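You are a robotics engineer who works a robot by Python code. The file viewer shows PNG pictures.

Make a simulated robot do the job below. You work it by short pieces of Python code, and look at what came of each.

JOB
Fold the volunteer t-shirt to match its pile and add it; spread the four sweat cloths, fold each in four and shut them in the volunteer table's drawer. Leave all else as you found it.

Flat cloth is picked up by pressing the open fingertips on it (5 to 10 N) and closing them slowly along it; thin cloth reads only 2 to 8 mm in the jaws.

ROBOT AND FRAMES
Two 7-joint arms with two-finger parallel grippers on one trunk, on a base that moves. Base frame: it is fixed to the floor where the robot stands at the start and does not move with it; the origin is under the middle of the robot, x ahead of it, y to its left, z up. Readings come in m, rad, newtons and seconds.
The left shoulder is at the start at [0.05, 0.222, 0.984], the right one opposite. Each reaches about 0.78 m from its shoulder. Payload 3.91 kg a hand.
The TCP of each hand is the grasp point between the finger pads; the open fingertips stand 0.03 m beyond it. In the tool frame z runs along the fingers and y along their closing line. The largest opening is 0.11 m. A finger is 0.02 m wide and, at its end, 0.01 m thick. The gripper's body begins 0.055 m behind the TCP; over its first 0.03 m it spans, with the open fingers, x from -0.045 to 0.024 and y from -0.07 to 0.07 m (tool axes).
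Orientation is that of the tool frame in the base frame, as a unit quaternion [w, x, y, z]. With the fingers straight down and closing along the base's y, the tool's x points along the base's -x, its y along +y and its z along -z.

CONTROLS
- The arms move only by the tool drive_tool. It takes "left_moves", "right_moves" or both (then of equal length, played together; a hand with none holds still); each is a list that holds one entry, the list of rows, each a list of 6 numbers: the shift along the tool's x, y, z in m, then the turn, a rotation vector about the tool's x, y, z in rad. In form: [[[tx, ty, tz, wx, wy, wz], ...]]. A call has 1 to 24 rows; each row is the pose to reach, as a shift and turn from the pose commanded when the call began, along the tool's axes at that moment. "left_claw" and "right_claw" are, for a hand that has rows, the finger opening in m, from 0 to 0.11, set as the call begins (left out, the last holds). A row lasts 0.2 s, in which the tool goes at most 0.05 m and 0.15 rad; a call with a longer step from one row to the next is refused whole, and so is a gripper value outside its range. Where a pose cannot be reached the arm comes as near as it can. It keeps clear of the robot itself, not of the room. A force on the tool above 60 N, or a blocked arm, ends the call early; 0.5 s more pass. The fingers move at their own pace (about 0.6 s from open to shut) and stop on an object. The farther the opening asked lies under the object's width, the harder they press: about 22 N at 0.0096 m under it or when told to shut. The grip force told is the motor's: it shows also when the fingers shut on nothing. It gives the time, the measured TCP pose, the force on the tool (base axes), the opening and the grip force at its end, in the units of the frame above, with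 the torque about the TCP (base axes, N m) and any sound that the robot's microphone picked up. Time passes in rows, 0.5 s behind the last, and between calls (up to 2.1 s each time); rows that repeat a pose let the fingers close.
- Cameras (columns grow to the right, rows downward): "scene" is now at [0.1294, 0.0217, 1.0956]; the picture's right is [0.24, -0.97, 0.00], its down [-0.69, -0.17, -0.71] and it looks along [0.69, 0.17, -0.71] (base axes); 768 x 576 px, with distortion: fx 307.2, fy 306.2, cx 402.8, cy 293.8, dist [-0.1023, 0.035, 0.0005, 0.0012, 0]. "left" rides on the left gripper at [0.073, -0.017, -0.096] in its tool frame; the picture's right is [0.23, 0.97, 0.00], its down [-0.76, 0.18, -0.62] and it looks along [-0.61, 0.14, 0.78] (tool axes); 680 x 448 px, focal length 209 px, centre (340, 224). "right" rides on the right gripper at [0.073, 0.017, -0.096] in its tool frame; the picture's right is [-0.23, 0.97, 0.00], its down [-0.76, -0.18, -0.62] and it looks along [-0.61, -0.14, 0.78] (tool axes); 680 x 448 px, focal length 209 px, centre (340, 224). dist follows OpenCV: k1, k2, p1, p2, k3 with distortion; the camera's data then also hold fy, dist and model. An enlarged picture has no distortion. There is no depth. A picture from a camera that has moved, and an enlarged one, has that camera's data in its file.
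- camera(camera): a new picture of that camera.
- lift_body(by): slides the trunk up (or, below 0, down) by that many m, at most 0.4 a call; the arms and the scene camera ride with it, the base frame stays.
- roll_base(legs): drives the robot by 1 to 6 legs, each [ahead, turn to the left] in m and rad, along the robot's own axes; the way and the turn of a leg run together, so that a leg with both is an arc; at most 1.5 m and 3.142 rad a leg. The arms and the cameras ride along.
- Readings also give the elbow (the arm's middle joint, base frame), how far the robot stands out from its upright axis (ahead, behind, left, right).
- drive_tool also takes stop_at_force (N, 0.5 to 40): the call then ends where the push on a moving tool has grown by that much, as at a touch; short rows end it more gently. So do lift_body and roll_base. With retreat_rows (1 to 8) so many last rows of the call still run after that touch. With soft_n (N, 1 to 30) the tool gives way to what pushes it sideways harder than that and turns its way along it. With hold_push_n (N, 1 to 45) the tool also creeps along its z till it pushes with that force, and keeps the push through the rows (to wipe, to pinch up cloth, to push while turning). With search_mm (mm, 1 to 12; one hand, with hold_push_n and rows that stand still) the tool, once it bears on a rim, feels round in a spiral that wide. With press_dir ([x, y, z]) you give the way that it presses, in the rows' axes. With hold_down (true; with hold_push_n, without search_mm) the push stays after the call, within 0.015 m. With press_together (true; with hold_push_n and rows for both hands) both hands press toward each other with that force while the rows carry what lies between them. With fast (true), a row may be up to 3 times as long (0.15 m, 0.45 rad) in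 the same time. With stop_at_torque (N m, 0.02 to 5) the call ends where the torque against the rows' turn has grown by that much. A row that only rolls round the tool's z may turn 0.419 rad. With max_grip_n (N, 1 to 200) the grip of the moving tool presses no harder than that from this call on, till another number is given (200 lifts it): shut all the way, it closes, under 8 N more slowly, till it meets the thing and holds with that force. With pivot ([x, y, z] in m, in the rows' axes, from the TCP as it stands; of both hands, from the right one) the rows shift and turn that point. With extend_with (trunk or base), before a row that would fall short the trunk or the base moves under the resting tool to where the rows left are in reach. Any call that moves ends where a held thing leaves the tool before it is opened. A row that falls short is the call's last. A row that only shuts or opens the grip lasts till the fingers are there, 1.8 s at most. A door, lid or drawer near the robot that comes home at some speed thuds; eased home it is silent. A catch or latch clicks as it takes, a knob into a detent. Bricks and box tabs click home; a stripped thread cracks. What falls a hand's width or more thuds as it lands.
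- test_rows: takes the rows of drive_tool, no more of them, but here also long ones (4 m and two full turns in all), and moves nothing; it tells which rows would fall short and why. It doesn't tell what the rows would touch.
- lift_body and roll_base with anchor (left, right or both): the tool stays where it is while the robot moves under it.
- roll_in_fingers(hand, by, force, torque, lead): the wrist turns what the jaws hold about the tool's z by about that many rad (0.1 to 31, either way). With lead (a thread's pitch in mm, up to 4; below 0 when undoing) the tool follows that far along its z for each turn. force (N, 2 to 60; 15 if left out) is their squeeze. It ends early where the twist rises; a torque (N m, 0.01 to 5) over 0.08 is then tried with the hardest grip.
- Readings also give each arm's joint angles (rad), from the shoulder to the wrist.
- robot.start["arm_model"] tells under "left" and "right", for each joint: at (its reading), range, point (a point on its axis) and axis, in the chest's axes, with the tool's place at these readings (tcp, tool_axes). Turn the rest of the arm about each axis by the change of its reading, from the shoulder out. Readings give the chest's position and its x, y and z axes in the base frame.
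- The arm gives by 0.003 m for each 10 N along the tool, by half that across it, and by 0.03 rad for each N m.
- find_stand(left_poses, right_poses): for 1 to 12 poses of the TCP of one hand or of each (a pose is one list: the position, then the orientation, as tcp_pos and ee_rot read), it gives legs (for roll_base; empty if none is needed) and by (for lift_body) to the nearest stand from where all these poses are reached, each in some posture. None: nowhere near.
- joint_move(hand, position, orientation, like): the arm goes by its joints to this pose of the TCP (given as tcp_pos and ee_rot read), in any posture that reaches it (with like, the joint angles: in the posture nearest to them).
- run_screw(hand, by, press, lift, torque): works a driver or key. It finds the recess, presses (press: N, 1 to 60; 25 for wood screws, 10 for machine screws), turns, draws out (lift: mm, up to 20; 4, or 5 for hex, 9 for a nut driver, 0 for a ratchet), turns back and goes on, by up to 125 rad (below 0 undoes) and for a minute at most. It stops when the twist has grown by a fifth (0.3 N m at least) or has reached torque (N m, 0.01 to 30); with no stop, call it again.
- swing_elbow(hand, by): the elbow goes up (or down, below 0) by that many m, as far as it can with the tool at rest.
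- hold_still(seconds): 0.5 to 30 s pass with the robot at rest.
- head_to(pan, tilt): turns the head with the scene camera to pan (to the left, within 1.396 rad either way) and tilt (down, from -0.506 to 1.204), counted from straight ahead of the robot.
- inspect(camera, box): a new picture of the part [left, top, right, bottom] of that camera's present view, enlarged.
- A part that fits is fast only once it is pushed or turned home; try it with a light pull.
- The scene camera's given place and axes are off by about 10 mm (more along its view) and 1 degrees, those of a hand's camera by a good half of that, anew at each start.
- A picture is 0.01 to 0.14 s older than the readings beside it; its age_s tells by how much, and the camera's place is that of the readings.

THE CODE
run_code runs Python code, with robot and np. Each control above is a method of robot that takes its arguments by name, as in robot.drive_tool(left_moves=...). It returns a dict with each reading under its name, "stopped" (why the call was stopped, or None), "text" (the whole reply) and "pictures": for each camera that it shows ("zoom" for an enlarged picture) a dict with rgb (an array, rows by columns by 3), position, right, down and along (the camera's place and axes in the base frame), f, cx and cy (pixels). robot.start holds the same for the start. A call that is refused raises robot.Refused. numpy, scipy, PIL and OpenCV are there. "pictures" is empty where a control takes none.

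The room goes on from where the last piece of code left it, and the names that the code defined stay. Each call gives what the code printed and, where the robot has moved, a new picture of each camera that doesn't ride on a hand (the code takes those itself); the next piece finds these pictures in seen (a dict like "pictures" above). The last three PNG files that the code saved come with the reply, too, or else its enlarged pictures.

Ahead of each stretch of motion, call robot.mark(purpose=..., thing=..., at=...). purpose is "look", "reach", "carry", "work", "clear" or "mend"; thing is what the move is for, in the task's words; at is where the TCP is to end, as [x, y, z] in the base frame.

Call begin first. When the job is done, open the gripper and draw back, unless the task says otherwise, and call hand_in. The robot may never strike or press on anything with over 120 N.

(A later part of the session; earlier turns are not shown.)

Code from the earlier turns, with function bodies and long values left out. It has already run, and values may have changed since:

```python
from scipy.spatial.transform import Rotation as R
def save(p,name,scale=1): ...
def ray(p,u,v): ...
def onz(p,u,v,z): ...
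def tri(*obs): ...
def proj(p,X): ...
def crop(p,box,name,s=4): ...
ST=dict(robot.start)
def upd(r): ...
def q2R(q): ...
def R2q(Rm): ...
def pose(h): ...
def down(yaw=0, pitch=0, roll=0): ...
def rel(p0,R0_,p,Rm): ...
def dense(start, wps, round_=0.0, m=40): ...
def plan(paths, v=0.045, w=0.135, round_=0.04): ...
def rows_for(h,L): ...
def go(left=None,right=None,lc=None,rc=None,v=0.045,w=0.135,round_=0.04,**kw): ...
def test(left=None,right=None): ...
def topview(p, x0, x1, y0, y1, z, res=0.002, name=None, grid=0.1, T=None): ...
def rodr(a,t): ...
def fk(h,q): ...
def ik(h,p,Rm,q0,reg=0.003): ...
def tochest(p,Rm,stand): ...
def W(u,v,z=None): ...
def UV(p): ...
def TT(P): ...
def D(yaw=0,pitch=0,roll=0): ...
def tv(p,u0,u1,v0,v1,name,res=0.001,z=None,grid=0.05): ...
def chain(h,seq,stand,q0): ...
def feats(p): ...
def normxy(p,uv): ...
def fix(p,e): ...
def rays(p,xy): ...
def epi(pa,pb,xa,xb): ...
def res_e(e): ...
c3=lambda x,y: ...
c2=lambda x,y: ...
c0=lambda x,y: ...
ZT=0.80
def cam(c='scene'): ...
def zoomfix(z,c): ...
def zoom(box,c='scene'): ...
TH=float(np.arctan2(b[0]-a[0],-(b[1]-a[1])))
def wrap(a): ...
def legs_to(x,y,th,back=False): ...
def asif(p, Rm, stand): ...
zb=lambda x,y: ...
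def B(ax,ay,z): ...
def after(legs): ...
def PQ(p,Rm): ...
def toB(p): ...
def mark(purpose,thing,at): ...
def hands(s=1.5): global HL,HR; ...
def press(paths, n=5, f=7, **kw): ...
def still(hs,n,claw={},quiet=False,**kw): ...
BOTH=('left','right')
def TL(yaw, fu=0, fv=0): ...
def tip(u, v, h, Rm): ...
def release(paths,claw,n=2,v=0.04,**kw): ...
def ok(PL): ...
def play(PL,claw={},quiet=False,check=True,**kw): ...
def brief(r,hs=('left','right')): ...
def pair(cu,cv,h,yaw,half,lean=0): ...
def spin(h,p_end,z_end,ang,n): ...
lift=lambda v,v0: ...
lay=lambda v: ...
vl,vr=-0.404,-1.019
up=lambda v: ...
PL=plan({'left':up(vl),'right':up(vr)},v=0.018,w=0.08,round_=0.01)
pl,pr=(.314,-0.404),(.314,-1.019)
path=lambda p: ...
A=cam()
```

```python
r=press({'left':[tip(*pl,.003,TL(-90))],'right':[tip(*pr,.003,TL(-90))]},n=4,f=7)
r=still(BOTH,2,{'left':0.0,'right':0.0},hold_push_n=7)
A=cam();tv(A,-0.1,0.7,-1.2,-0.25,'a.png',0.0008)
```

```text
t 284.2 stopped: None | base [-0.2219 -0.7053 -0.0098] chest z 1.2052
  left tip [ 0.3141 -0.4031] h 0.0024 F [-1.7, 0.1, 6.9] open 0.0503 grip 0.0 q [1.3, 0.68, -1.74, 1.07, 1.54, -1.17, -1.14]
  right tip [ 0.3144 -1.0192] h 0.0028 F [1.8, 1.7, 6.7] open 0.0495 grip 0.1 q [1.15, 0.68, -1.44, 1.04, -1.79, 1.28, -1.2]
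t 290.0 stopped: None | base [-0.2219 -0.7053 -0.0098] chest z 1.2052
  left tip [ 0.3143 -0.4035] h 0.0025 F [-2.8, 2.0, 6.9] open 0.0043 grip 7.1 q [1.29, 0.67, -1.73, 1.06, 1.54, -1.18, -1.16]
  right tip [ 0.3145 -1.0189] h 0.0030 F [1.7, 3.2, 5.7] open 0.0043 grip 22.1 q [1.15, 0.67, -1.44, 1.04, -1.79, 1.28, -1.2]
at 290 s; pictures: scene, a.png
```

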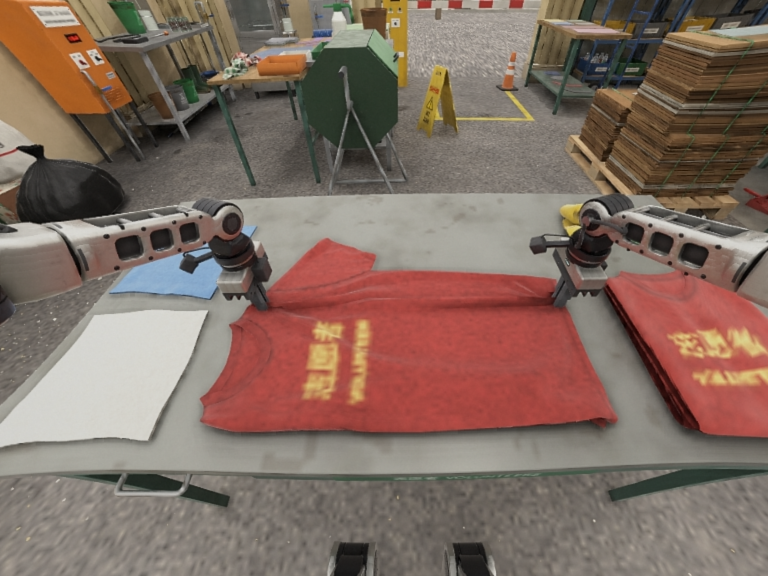

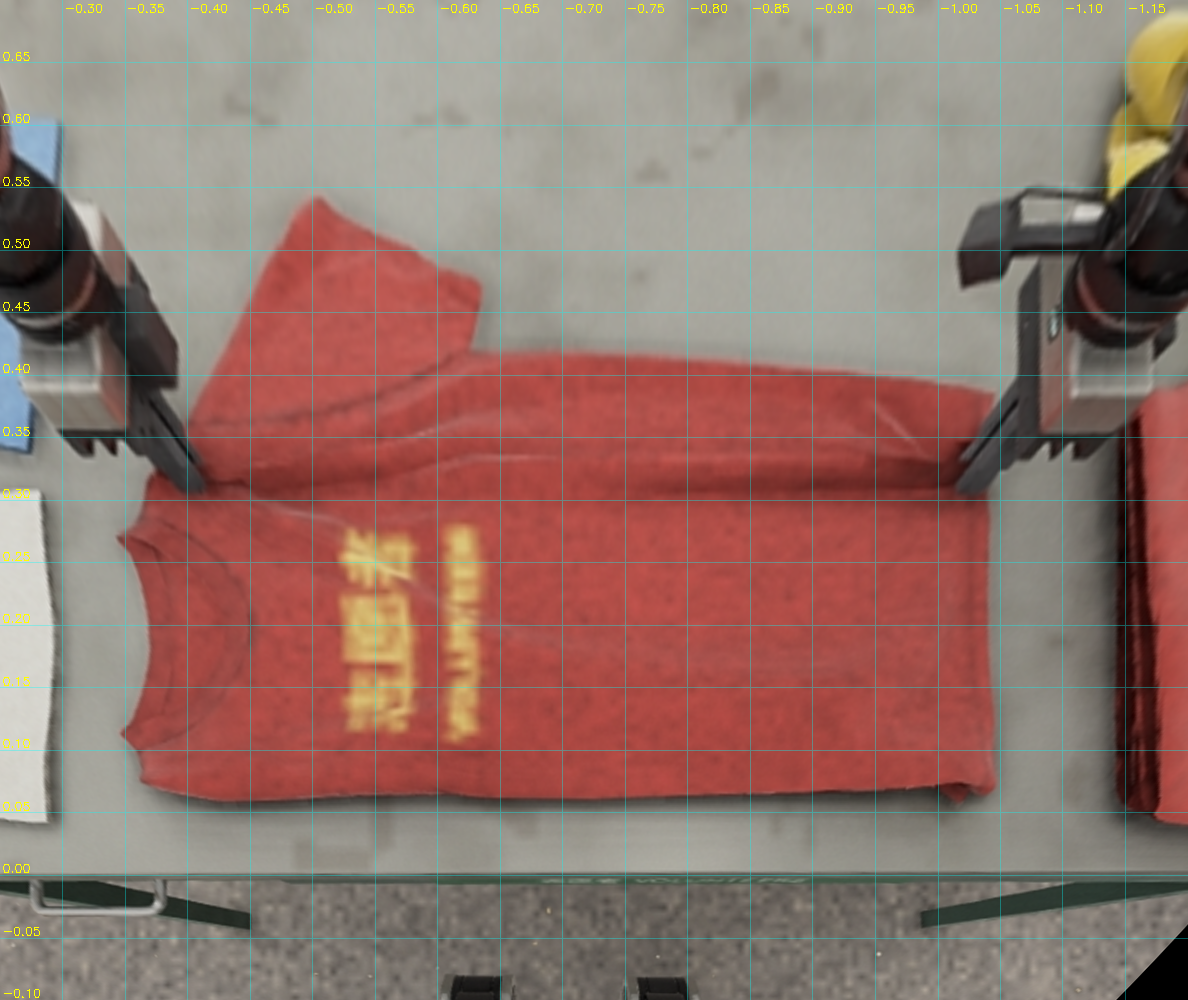

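```python
vl,vr=-0.400,-1.022
lift=lambda v:[tip(.298,v,.06,TL(-90)),tip(.25,v,.155,TL(-90)),tip(.175,v,.217,TL(-90,-5)),tip(.112,v,.238,TL(-90,-8))]
lay=lambda v:[tip(.135,v,.198,TL(-90,-8)),tip(.22,v,.098,TL(-90,-10)),tip(.314,v,.011,TL(-90,-10))]
mark('work','volunteer t-shirt',lay(vl)[-1][0])
r=go(left=lift(vl),right=lift(vr),v=0.03)
hands()
if r['stopped'] is None:
    r=go(left=lay(vl),right=lay(vr),v=0.025)
A=cam();tv(A,-0.1,0.7,-1.2,-0.25,'a.png',0.0008)
```

```text
t 292.8 stopped: None | base [-0.2218 -0.7053 -0.0098] chest z 1.2048
  left tip [ 0.1112 -0.4008] h 0.2353 F [-1.0, -0.1, -1.0] open 0.0039 grip 6.8 q [1.71, 1.29, -1.55, 2.1, 1.78, -1.77, -0.72]
  right tip [ 0.1121 -1.0224] h 0.2350 F [2.0, 2.9, 0.7] open 0.0043 grip 22.1 q [1.43, 1.28, -1.24, 2.07, -1.41, 1.86, -0.76]
t 297.9 stopped: None | base [-0.2219 -0.7053 -0.0098] chest z 1.2041
  left tip [ 0.3128 -0.3998] h 0.0104 F [-2.8, -1.3, -1.2] open 0.0039 grip 6.3 q [1.29, 0.53, -1.7, 0.77, 1.64, -1.38, -1.33]
  right tip [ 0.3144 -1.0218] h 0.0120 F [-2.3, 3.1, 2.9] open 0.0043 grip 22.2 q [1.2, 0.52, -1.44, 0.72, -1.7, 1.46, -1.38]
at 298 s; pictures: scene, h.png, a.png
```

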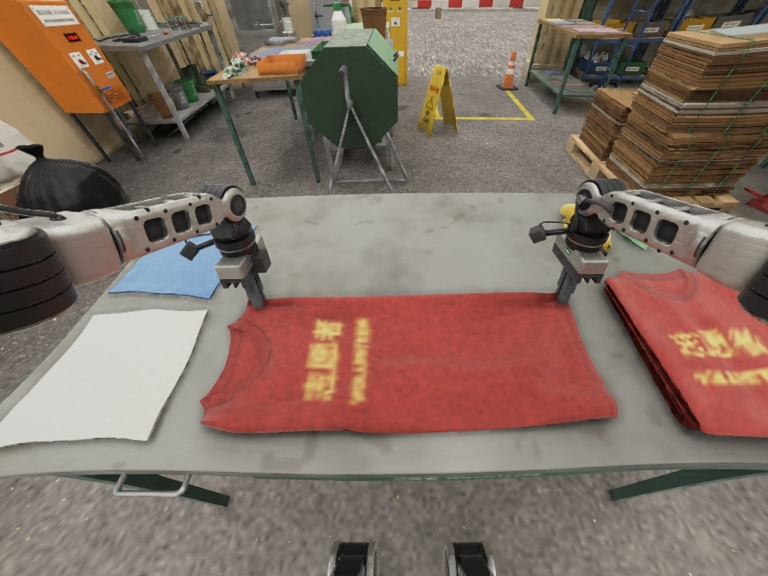

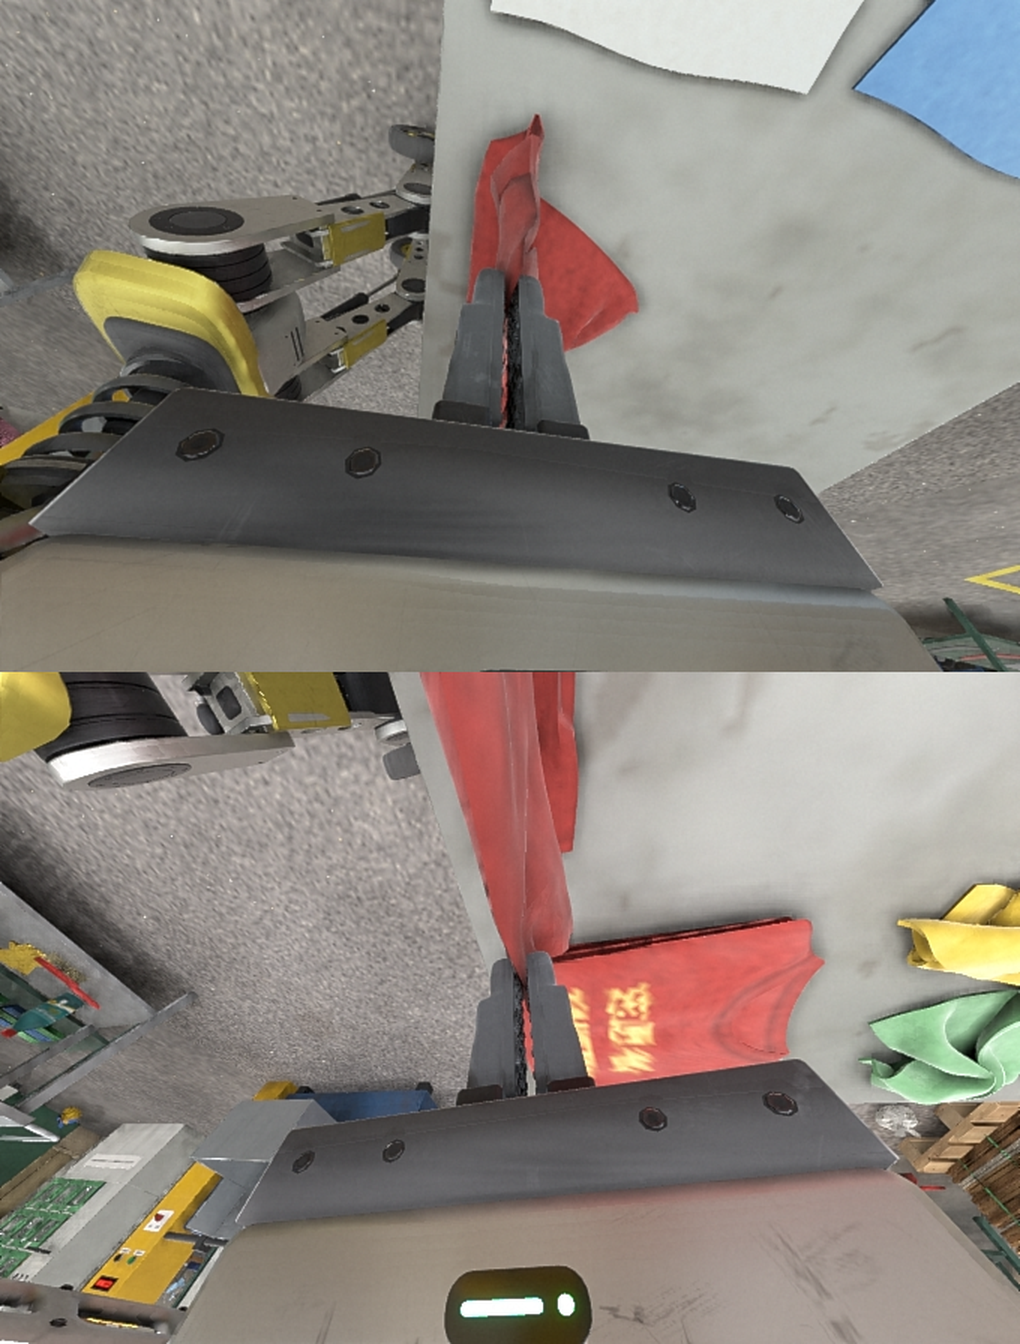

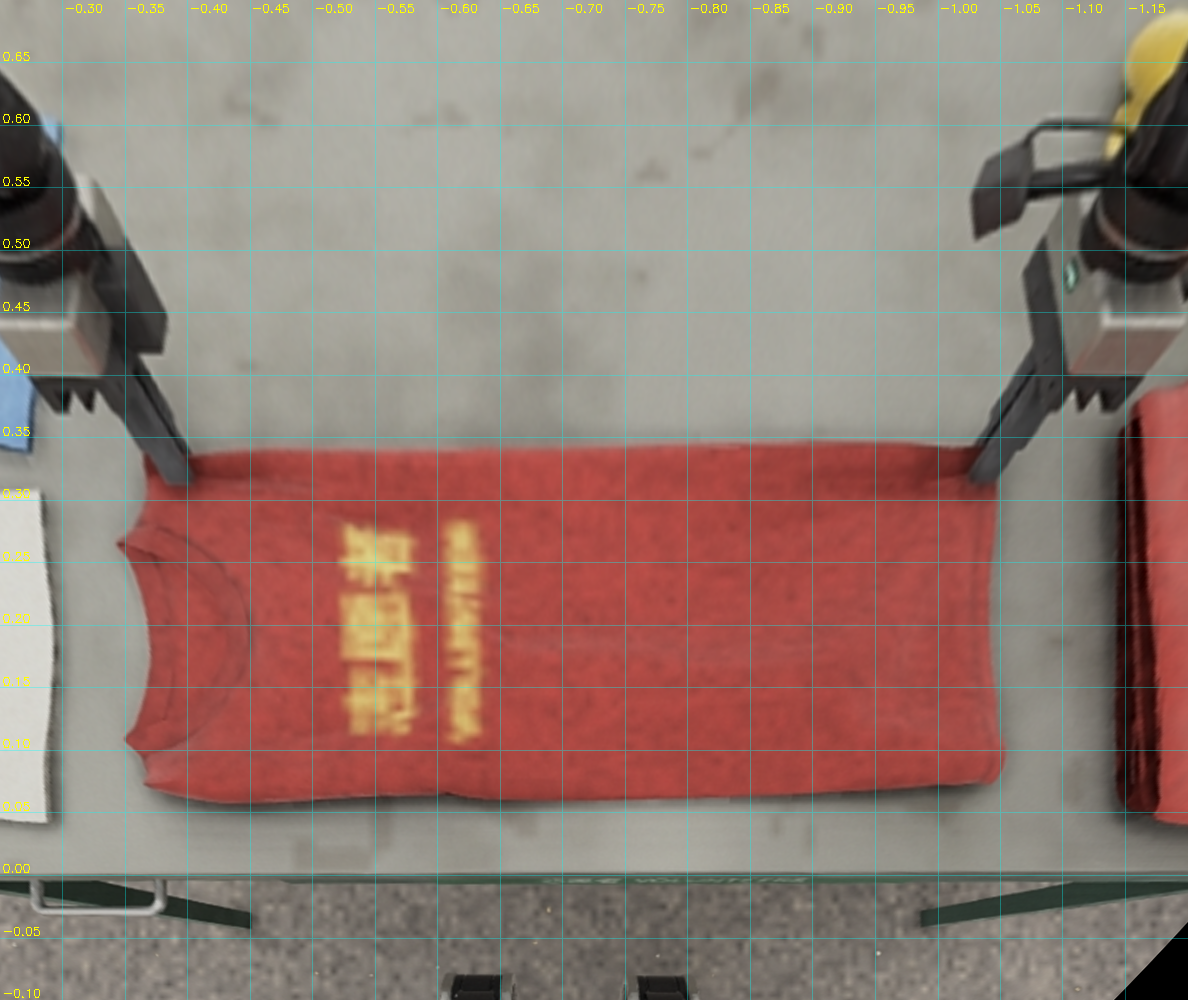

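```python
up=lambda v:[tip(.325,v,.012,TL(-90,-4)),tip(.338,v,.02,TL(-90,2)),tip(.343,v,.06,TL(-90,6)),tip(.31,v,.10,TL(-80,4))]
mark('clear','volunteer t-shirt',up(vl)[-1][0])
PL=plan({'left':up(vl),'right':up(vr)},v=0.02,w=0.07,round_=0.01)
r=play(PL,{'left':0.03,'right':0.03})
A=cam();tv(A,-0.1,0.7,-1.2,-0.25,'a.png',0.0008)
def pair2(cu,cv,h,yaw,half,lean=0,toe=12):
    a=np.radians(yaw);d=np.array([np.cos(a),np.sin(a)])*half
    Rm=D(yaw)*R.from_rotvec([np.radians(lean),0,0])
    RL=Rm*R.from_rotvec([0,np.radians(-toe),0]);RR=Rm*R.from_rotvec([0,np.radians(toe),0])
    return tip(cu-d[0],cv-d[1],h,RL),tip(cu+d[0],cv+d[1],h,RR)
a,b=pair2(.2,-.7,0,0,.072);print(a[1].apply([0,0,1]),b[1].apply([0,0,1]))
vm=-0.697
for hw,toe in((.072,12),(.072,8),(.065,12),(.065,15)):
    wp=[pair2(.197,vm,.07,0,hw+.02,0,toe),pair2(.197,vm,.004,0,hw,0,toe),pair2(.197,vm,.29,0,hw,0,toe),pair2(.2,vm,.35,-15,hw,0,toe),pair2(.2,vm,.38,-35,hw,-5,toe),pair2(.21,vm,.395,-62,hw,-12,toe),pair2(.22,vm,.40,-90,hw,-20,toe),pair2(.44,vm,.37,-90,hw,-30,toe),pair2(.25,vm,.2,-90,hw,-28,toe),pair2(.07,vm,.055,-90,hw,-24,toe)]
    print(hw,toe,test(left=[w[0] for w in wp],right=[w[1] for w in wp]))
```

```text
t 300.2 stopped: None | base [-0.2219 -0.7053 -0.0098] chest z 1.2036
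  left tip [ 0.3101 -0.3999] h 0.0998 F [-0.4, 2.3, -0.1] open 0.03 grip 0.0 q [1.48, 0.84, -1.71, 1.36, 1.51, -1.3, -0.86]
  right tip [ 0.3094 -1.0222] h 0.0996 F [0.9, 1.0, 1.1] open 0.0304 grip 0.0 q [1.3, 0.84, -1.42, 1.34, -1.77, 1.42, -1.26]
[ 0.2019  0.0498 -0.9781] [-0.2019 -0.0498 -0.9781]
0.072 12 every row is in reach
0.072 8 every row is in reach
0.065 12 every row is in reach
0.065 15 every row is in reach
at 300 s; pictures: scene, a.png
```

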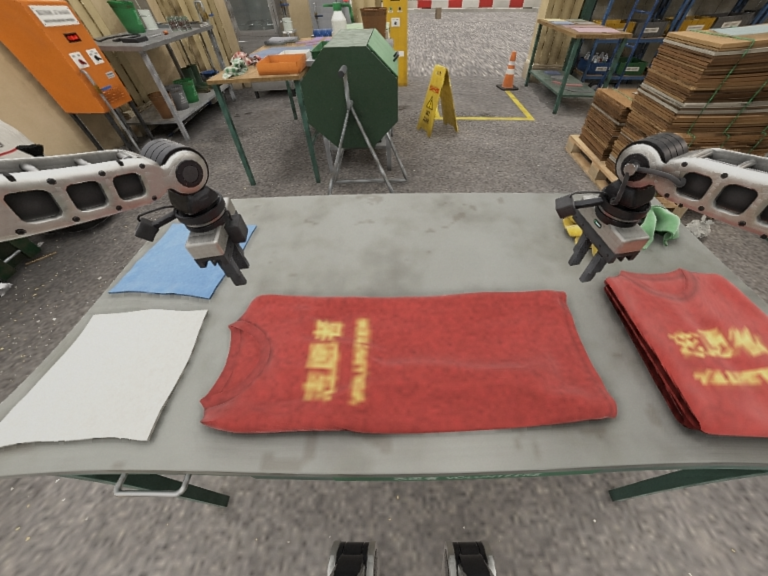

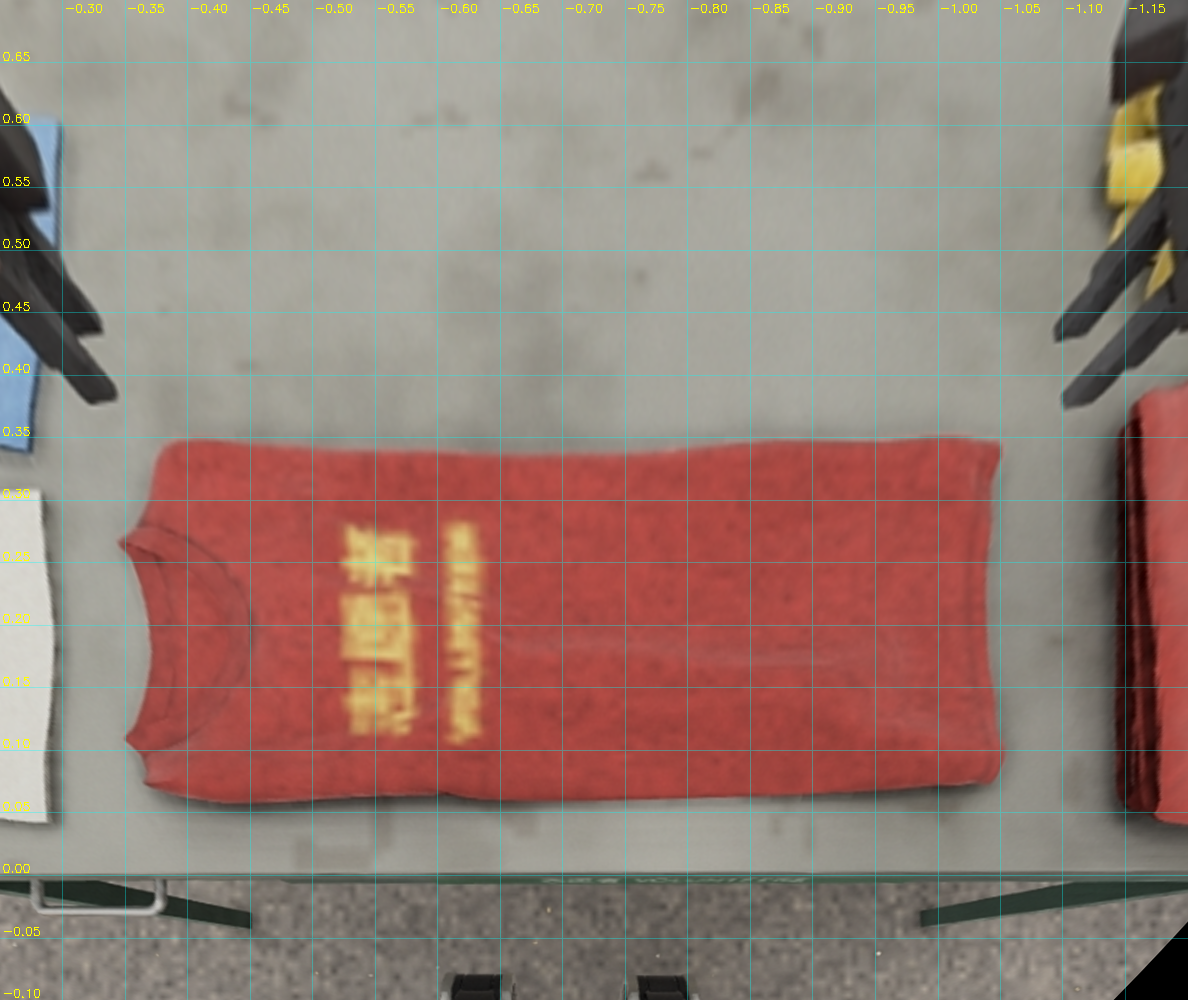

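```python
import time
p=cam('scene'); save(p,'s.png',1)
tv(p,-0.05,0.8,-1.5,0.05,'t.png')
print(ST.keys())
```

```text
dict_keys(['stopped', 'text', 'clock', 'left_tcp_pos', 'left_ee_rot', 'left_ft_force', 'left_torque', 'left_opening', 'left_gripper_force', 'left_joint angles', 'left_elbow', 'right_tcp_pos', 'right_ee_rot', 'right_ft_force', 'right_torque', 'right_opening', 'right_gripper_force', 'right_joint angles', 'right_elbow', 'trunk travel left (down, up)', 'robot x, y, heading', 'stands out', 'chest position', 'chest axes', 'head pan, tilt', 'pictures', 'arm_model', "right joints allow a turn about the tool's z of", 'stops so far', 'stopped in leg 2', 'stopped in leg 1', "left joints allow a turn about the tool's z of", 'left_mean force', 'right_mean force', 'left hand out of reach, approached as far as the arm can', 'stopped in row 7 (left hand)'])
at 300 s; pictures: s.png, t.png
```

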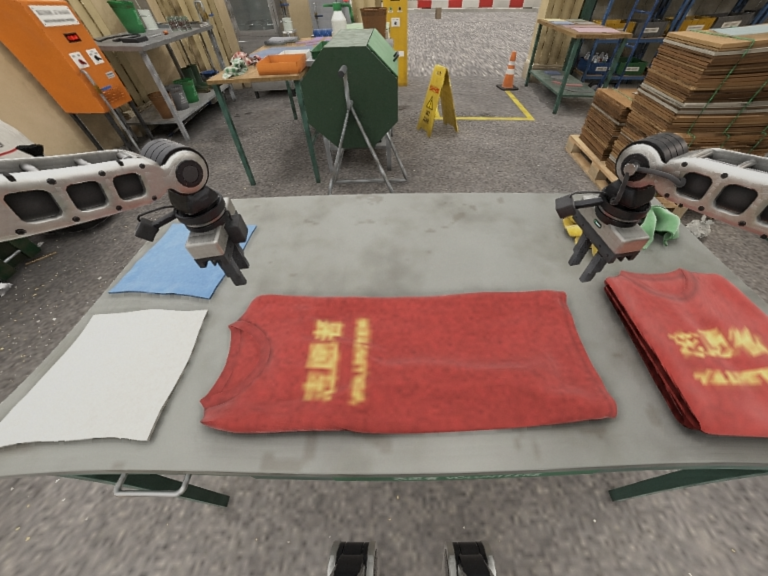

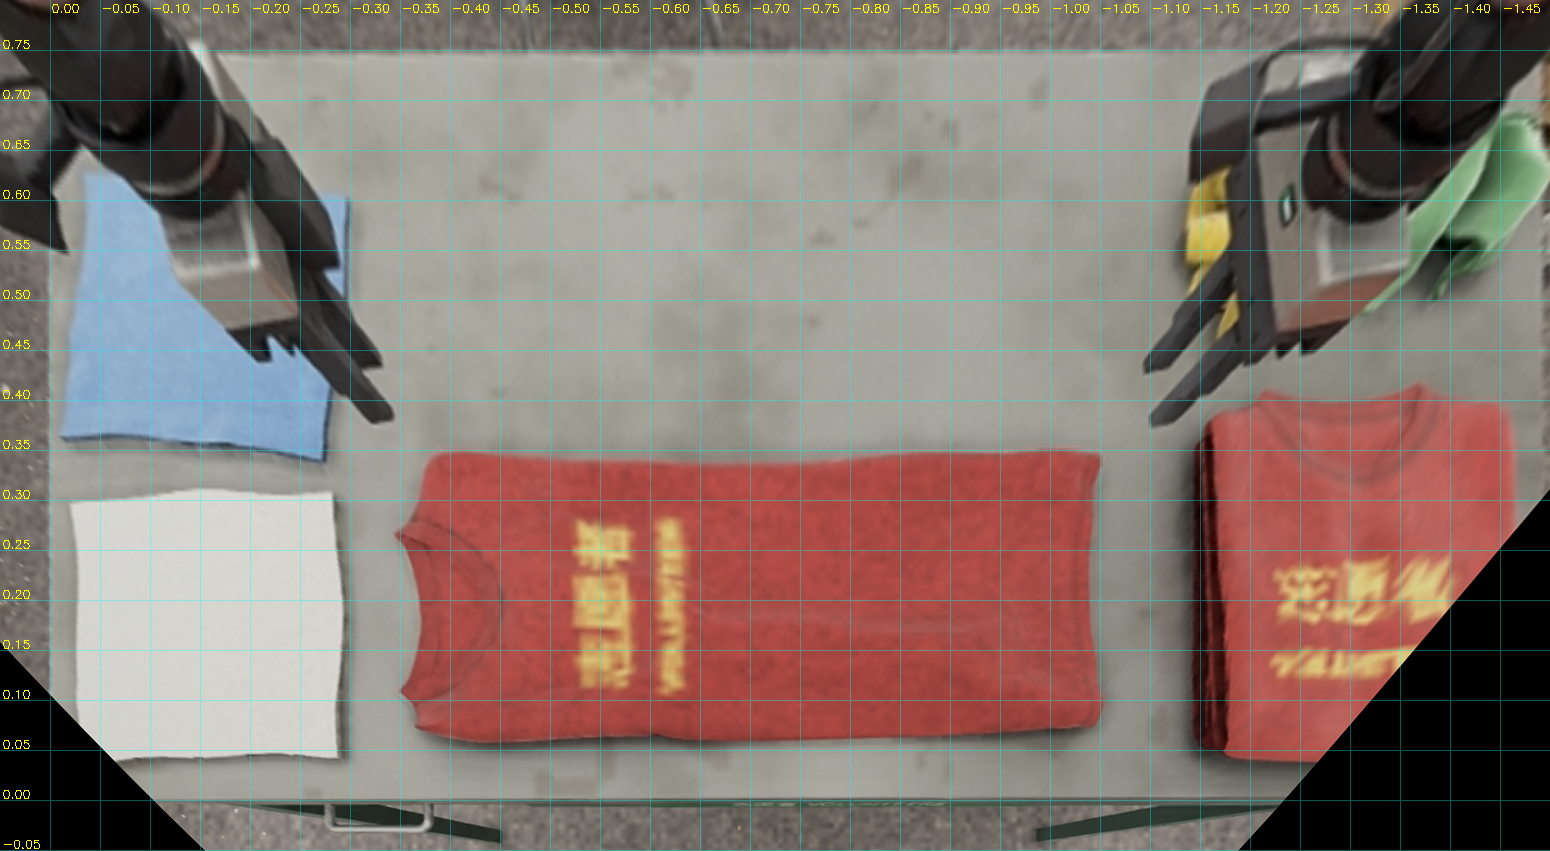

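```python
vm=-0.697;hw=0.072;toe=12
a=pair2(.197,vm,.07,0,hw+.02,0,toe);b=pair2(.197,vm,.022,0,hw,0,toe)
print(test([a[0],b[0]],[a[1],b[1]]))
PL=plan({'left':[a[0],b[0]],'right':[a[1],b[1]]})
for k in range(len(PL['left'])):
    tl=PL['left'][k][0]+PL['left'][k][1].apply([0,0,.03]);tr=PL['right'][k][0]+PL['right'][k][1].apply([0,0,.03])
    print(k,UV(tl).round(3),round(tl[2]-ZT,3),UV(tr).round(3),round(tr[2]-ZT,3))
```

```text
every row is in reach
0 [ 0.291 -0.427] 0.097 [ 0.308 -0.992] 0.097
1 [ 0.272 -0.455] 0.094 [ 0.306 -0.962] 0.094
2 [ 0.254 -0.482] 0.092 [ 0.304 -0.931] 0.091
3 [ 0.235 -0.51 ] 0.089 [ 0.302 -0.901] 0.088
4 [ 0.216 -0.537] 0.086 [ 0.3   -0.871] 0.086
5 [ 0.197 -0.564] 0.083 [ 0.298 -0.841] 0.083
6 [ 0.178 -0.592] 0.081 [ 0.296 -0.812] 0.08
7 [ 0.159 -0.619] 0.078 [ 0.294 -0.782] 0.078
8 [ 0.141 -0.646] 0.075 [ 0.292 -0.752] 0.075
9 [ 0.122 -0.673] 0.072 [ 0.29  -0.723] 0.072
10 [ 0.112 -0.693] 0.061 [ 0.285 -0.702] 0.061
11 [ 0.125 -0.697] 0.022 [ 0.269 -0.697] 0.022
at 300 s; pictures: scene
```

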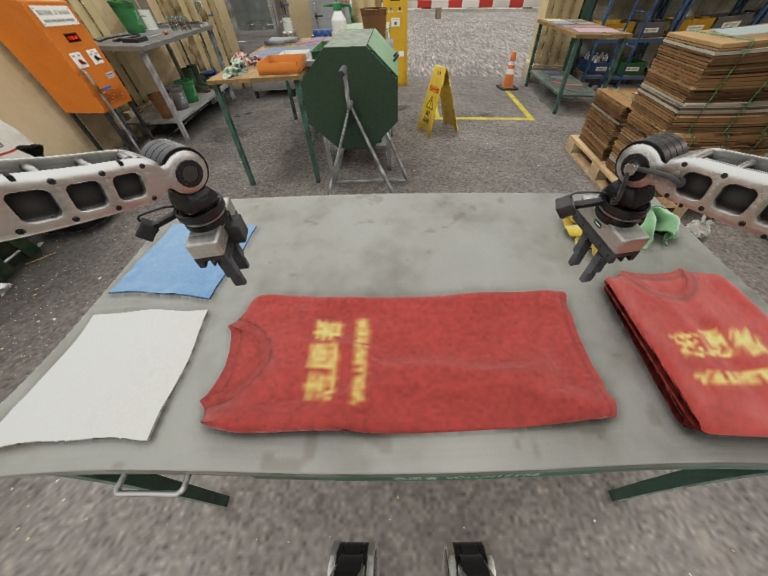

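```python
t0=time.time()
mark('reach','volunteer t-shirt',b[0][0])
r=play(PL,{'left':0.06,'right':0.06})
c=pair2(.197,vm,.006,0,hw,0,toe)
r=press({'left':[c[0]],'right':[c[1]]},n=5,f=9)
hands()
print(time.time()-t0)
```

```text
t 303.0 stopped: None | base [-0.2219 -0.7053 -0.0098] chest z 1.204
  left tip [ 0.126  -0.6975] h 0.0211 F [-0.2, 0.4, 2.5] open 0.0601 grip 0.1 q [1.18, 0.3, -1.77, 1.91, 0.9, -1.44, 1.72]
  right tip [ 0.2697 -0.6969] h 0.0217 F [-0.1, 1.8, 0.9] open 0.0605 grip 0.1 q [1.23, -0.09, -1.55, 0.67, -1.68, 1.5, -2.38]
t 304.5 stopped: None | base [-0.2219 -0.7053 -0.0098] chest z 1.204
  left tip [ 0.1249 -0.6965] h 0.0061 F [-1.5, 0.5, 7.2] open 0.0601 grip 0.0 q [1.15, 0.3, -1.78, 1.88, 0.87, -1.42, 1.71]
  right tip [ 0.2699 -0.6966] h 0.0063 F [-1.0, 1.1, 9.1] open 0.0601 grip 0.1 q [1.21, -0.12, -1.56, 0.62, -1.69, 1.46, -2.4]
40.183899879455566
at 304 s; pictures: scene, h.png
```

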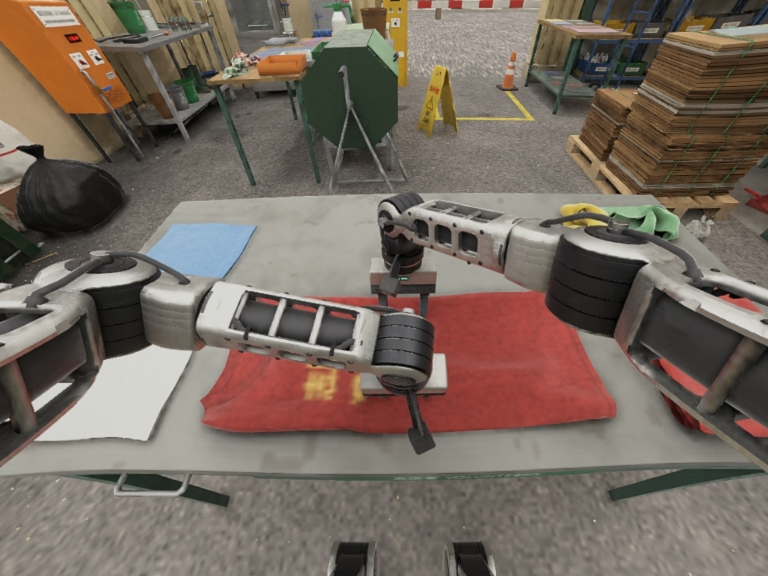

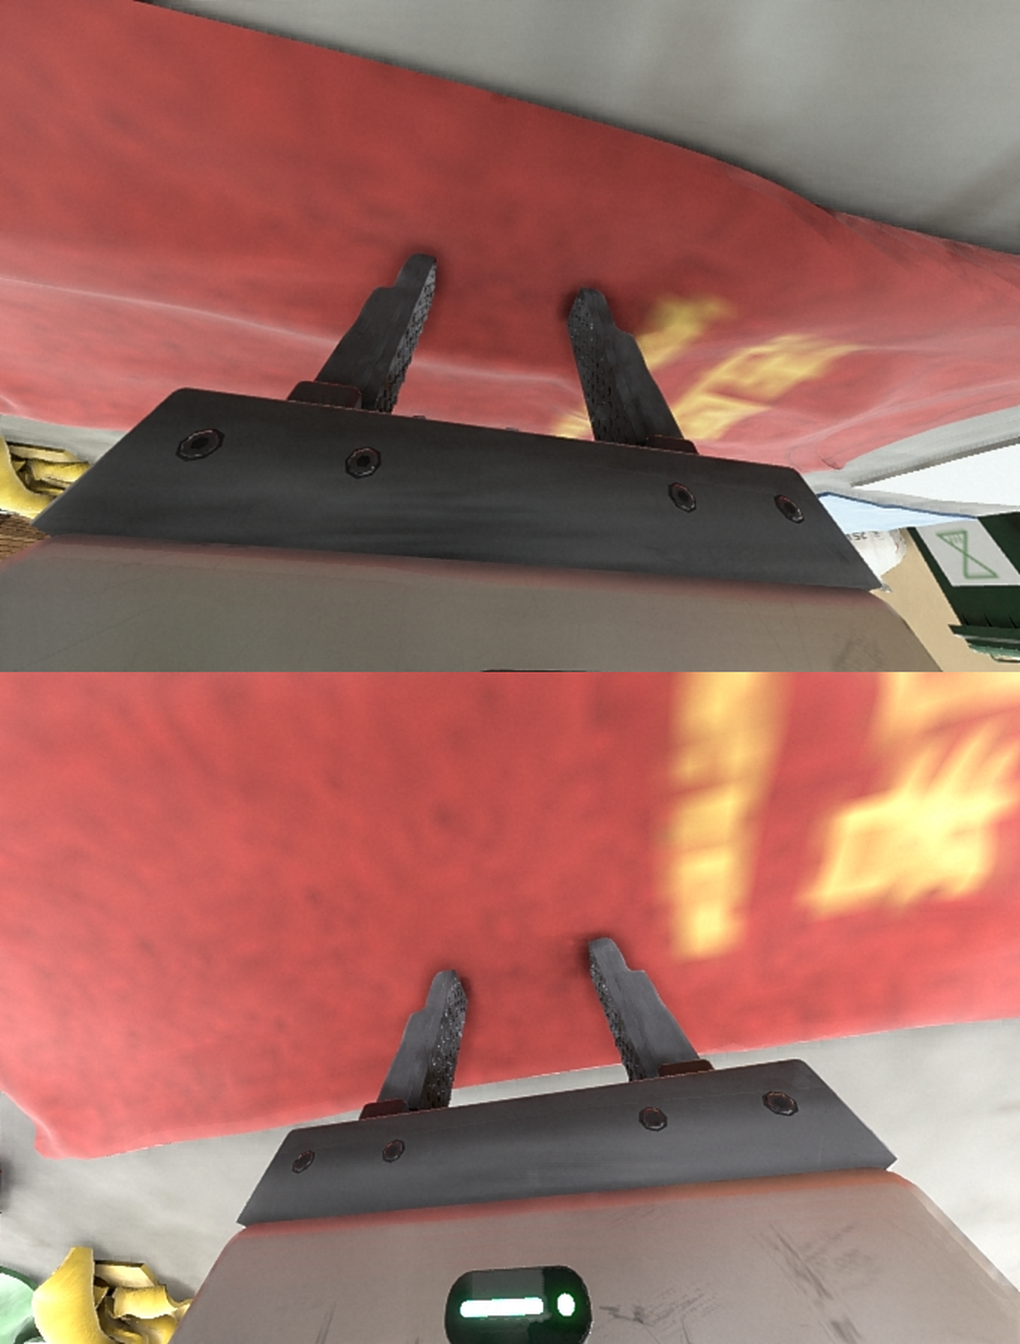

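```python
t0=time.time()
r=still(BOTH,2,{'left':0.0,'right':0.0},hold_push_n=9)
hands(1)
print(time.time()-t0)
```

```text
t 309.8 stopped: None | base [-0.2219 -0.7053 -0.0098] chest z 1.204
  left tip [ 0.1262 -0.6967] h 0.0062 F [-0.3, -0.4, 9.0] open 0.007 grip 18.6 q [1.15, 0.3, -1.78, 1.89, 0.85, -1.42, 1.72]
  right tip [ 0.2699 -0.6972] h 0.0065 F [1.7, 1.9, 9.2] open 0.009 grip 10.6 q [1.21, -0.11, -1.56, 0.63, -1.69, 1.46, -2.4]
173.6642246246338
at 310 s; pictures: scene, h.png
```

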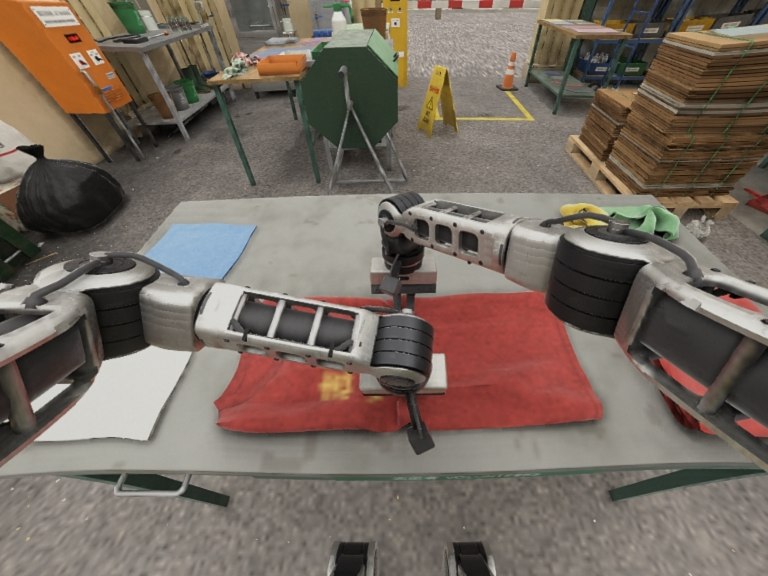

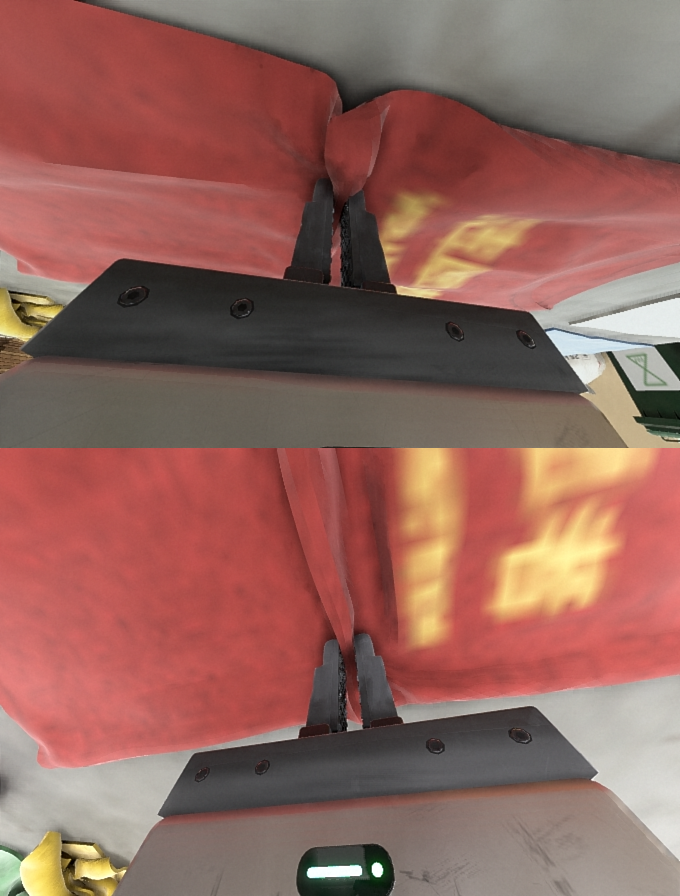

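```python
t0=time.time()
e=pair2(.22,vm,.40,-90,hw,-20,toe)
mark('work','volunteer t-shirt',e[0][0])
a=pair2(.197,vm,.12,0,hw,0,toe)
r=go([a[0]],[a[1]],v=0.03)
hands(1)
z=zoom([250,280,560,480]);save(z,'z.png')
print(time.time()-t0)
```

```text
t 311.2 stopped: None | base [-0.2219 -0.7053 -0.0098] chest z 1.2039
  left tip [ 0.1252 -0.6969] h 0.1176 F [0.0, 0.6, 1.6] open 0.007 grip 18.7 q [1.33, 0.32, -1.6, 2.05, 1.12, -1.62, 1.74]
  right tip [ 0.2693 -0.6966] h 0.1170 F [-1.0, 0.9, -1.4] open 0.0082 grip 9.4 q [1.39, -0.01, -1.49, 0.89, -1.61, 1.66, -2.25]
55.6002836227417
at 311 s; pictures: scene, h.png, z.png
```

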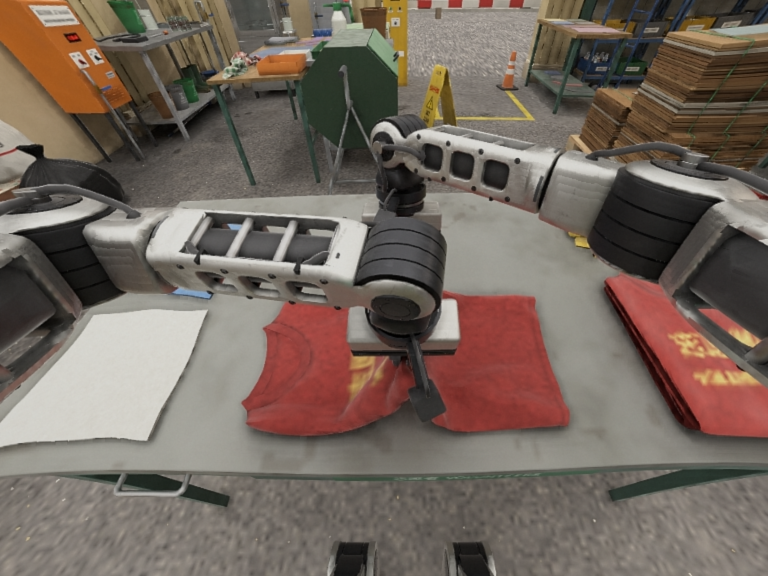

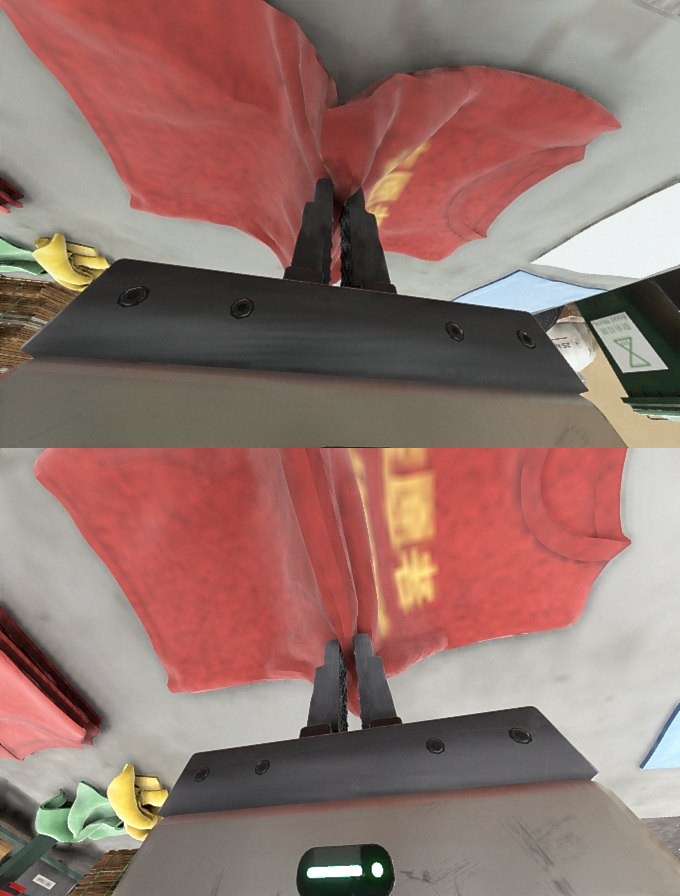

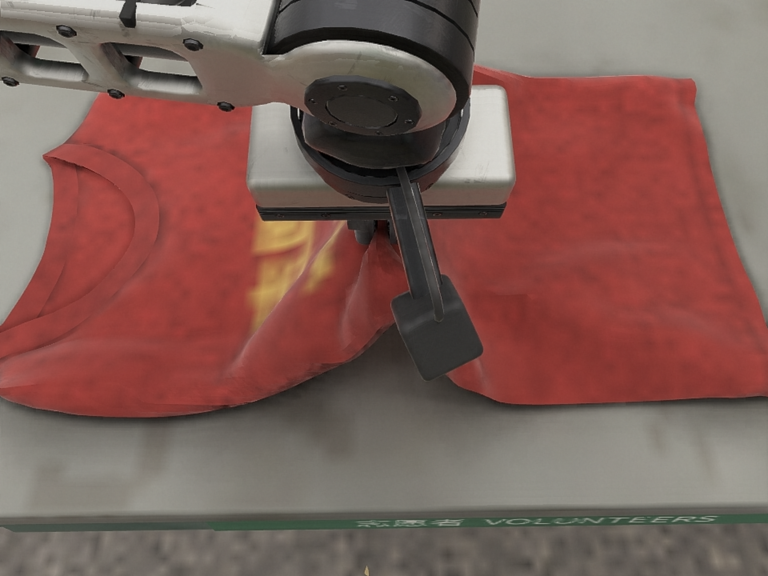

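```python
t0=time.time()
wp=[pair2(.197,vm,.29,0,hw,0,toe),pair2(.2,vm,.35,-15,hw,0,toe),pair2(.2,vm,.38,-35,hw,-5,toe),pair2(.21,vm,.395,-62,hw,-12,toe),pair2(.22,vm,.40,-90,hw,-20,toe)]
r=go([w[0] for w in wp],[w[1] for w in wp],v=0.03,w=0.11)
hands(1)
z=zoom([200,100,600,400]);save(z,'z.png')
print(time.time()-t0)
```

```text
t 316.1 stopped: None | base [-0.2219 -0.7053 -0.0098] chest z 1.2047
  left tip [ 0.2201 -0.6254] h 0.3990 F [-1.9, 0.3, 2.6] open 0.0066 grip 17.7 q [1.85, 0.62, -1.22, 1.85, 1.66, -1.68, -0.33]
  right tip [ 0.2197 -0.7701] h 0.3993 F [1.6, 1.6, 0.7] open 0.0078 grip 8.7 q [2.13, 0.6, -1.57, 1.82, -1.3, 1.44, -0.35]
189.22795915603638
at 318 s; pictures: scene, h.png, z.png
```

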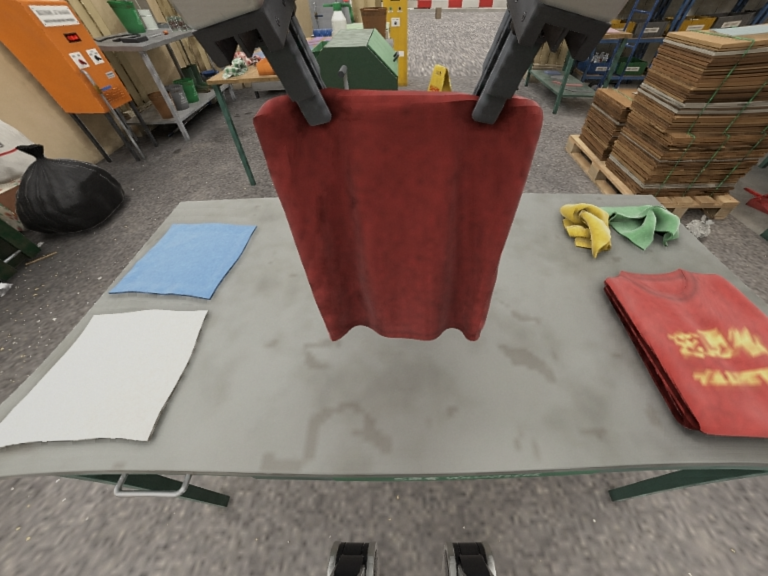

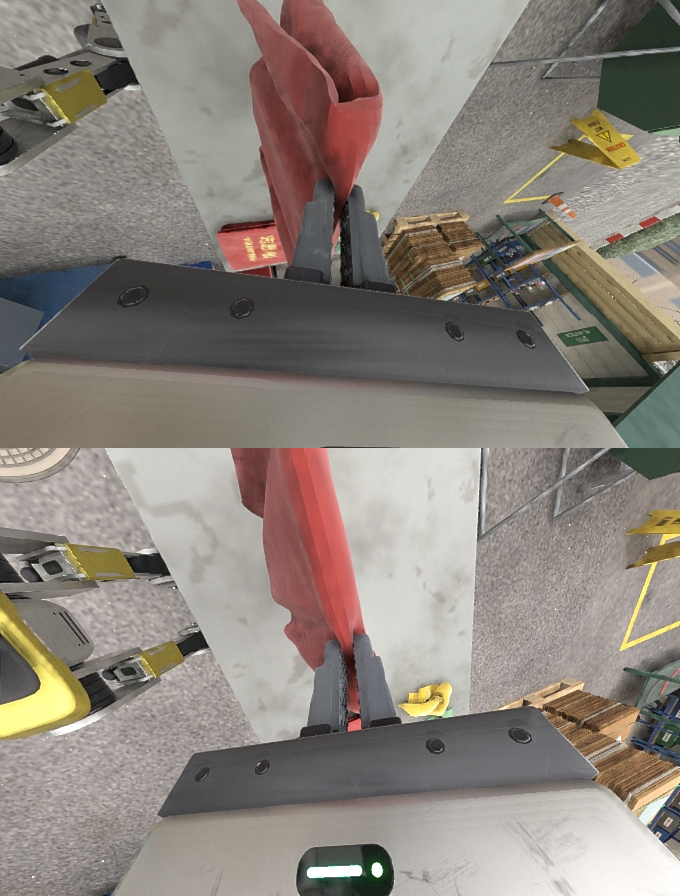

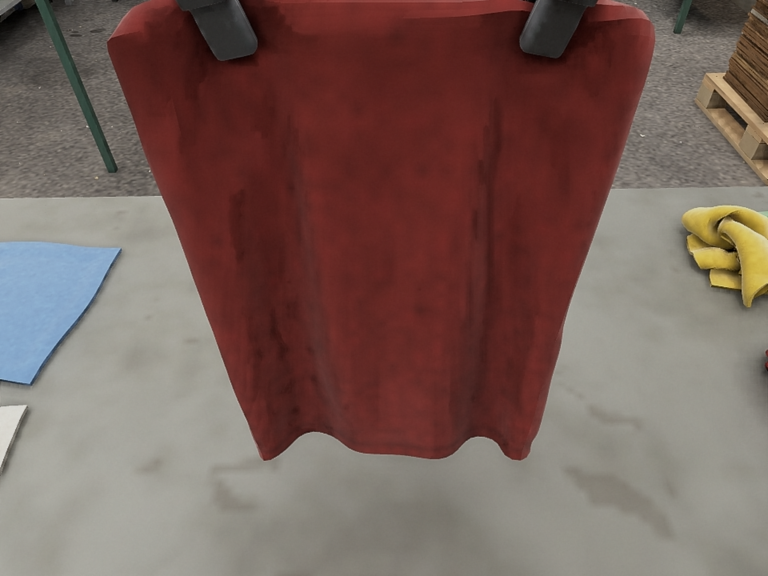

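```python
p=cam('scene')
def onu(p,x,y,u):
    o,d=ray(p,x,y);n=np.array([np.cos(TH),np.sin(TH),0]);t=((W(u,0)-o)@n)/(d@n);X=o+t*d;return np.r_[UV(X),X[2]-ZT]
for px in [(254,117),(542,110),(332,341),(478,340),(400,338),(400,91),(290,220),(515,205)]:
    print(px,onu(p,*px,0.2).round(3))
HL=cam('left');save(HL,'l.png',2)
for legs in ([[-0.055,0],[0,-np.pi/2+0.0098],[0.565,0],[0,np.pi/2],[0.05,0]],):
    print(after(legs))
print(ST['stands out'])
```

```text
(254, 117) [ 0.2   -0.574  0.405]
(542, 110) [ 0.2   -0.821  0.407]
(332, 341) [ 0.2   -0.577  0.047]
(478, 340) [ 0.2   -0.828  0.044]
(400, 338) [ 0.2   -0.694  0.054]
(400, 91) [ 0.2   -0.7    0.421]
(290, 220) [ 0.2   -0.576  0.297]
(515, 205) [ 0.2   -0.821  0.312]
[-0.2269 -1.2698  0.    ]
[0.47, 0.29, 0.45, 0.43]
at 318 s; pictures: l.png
```

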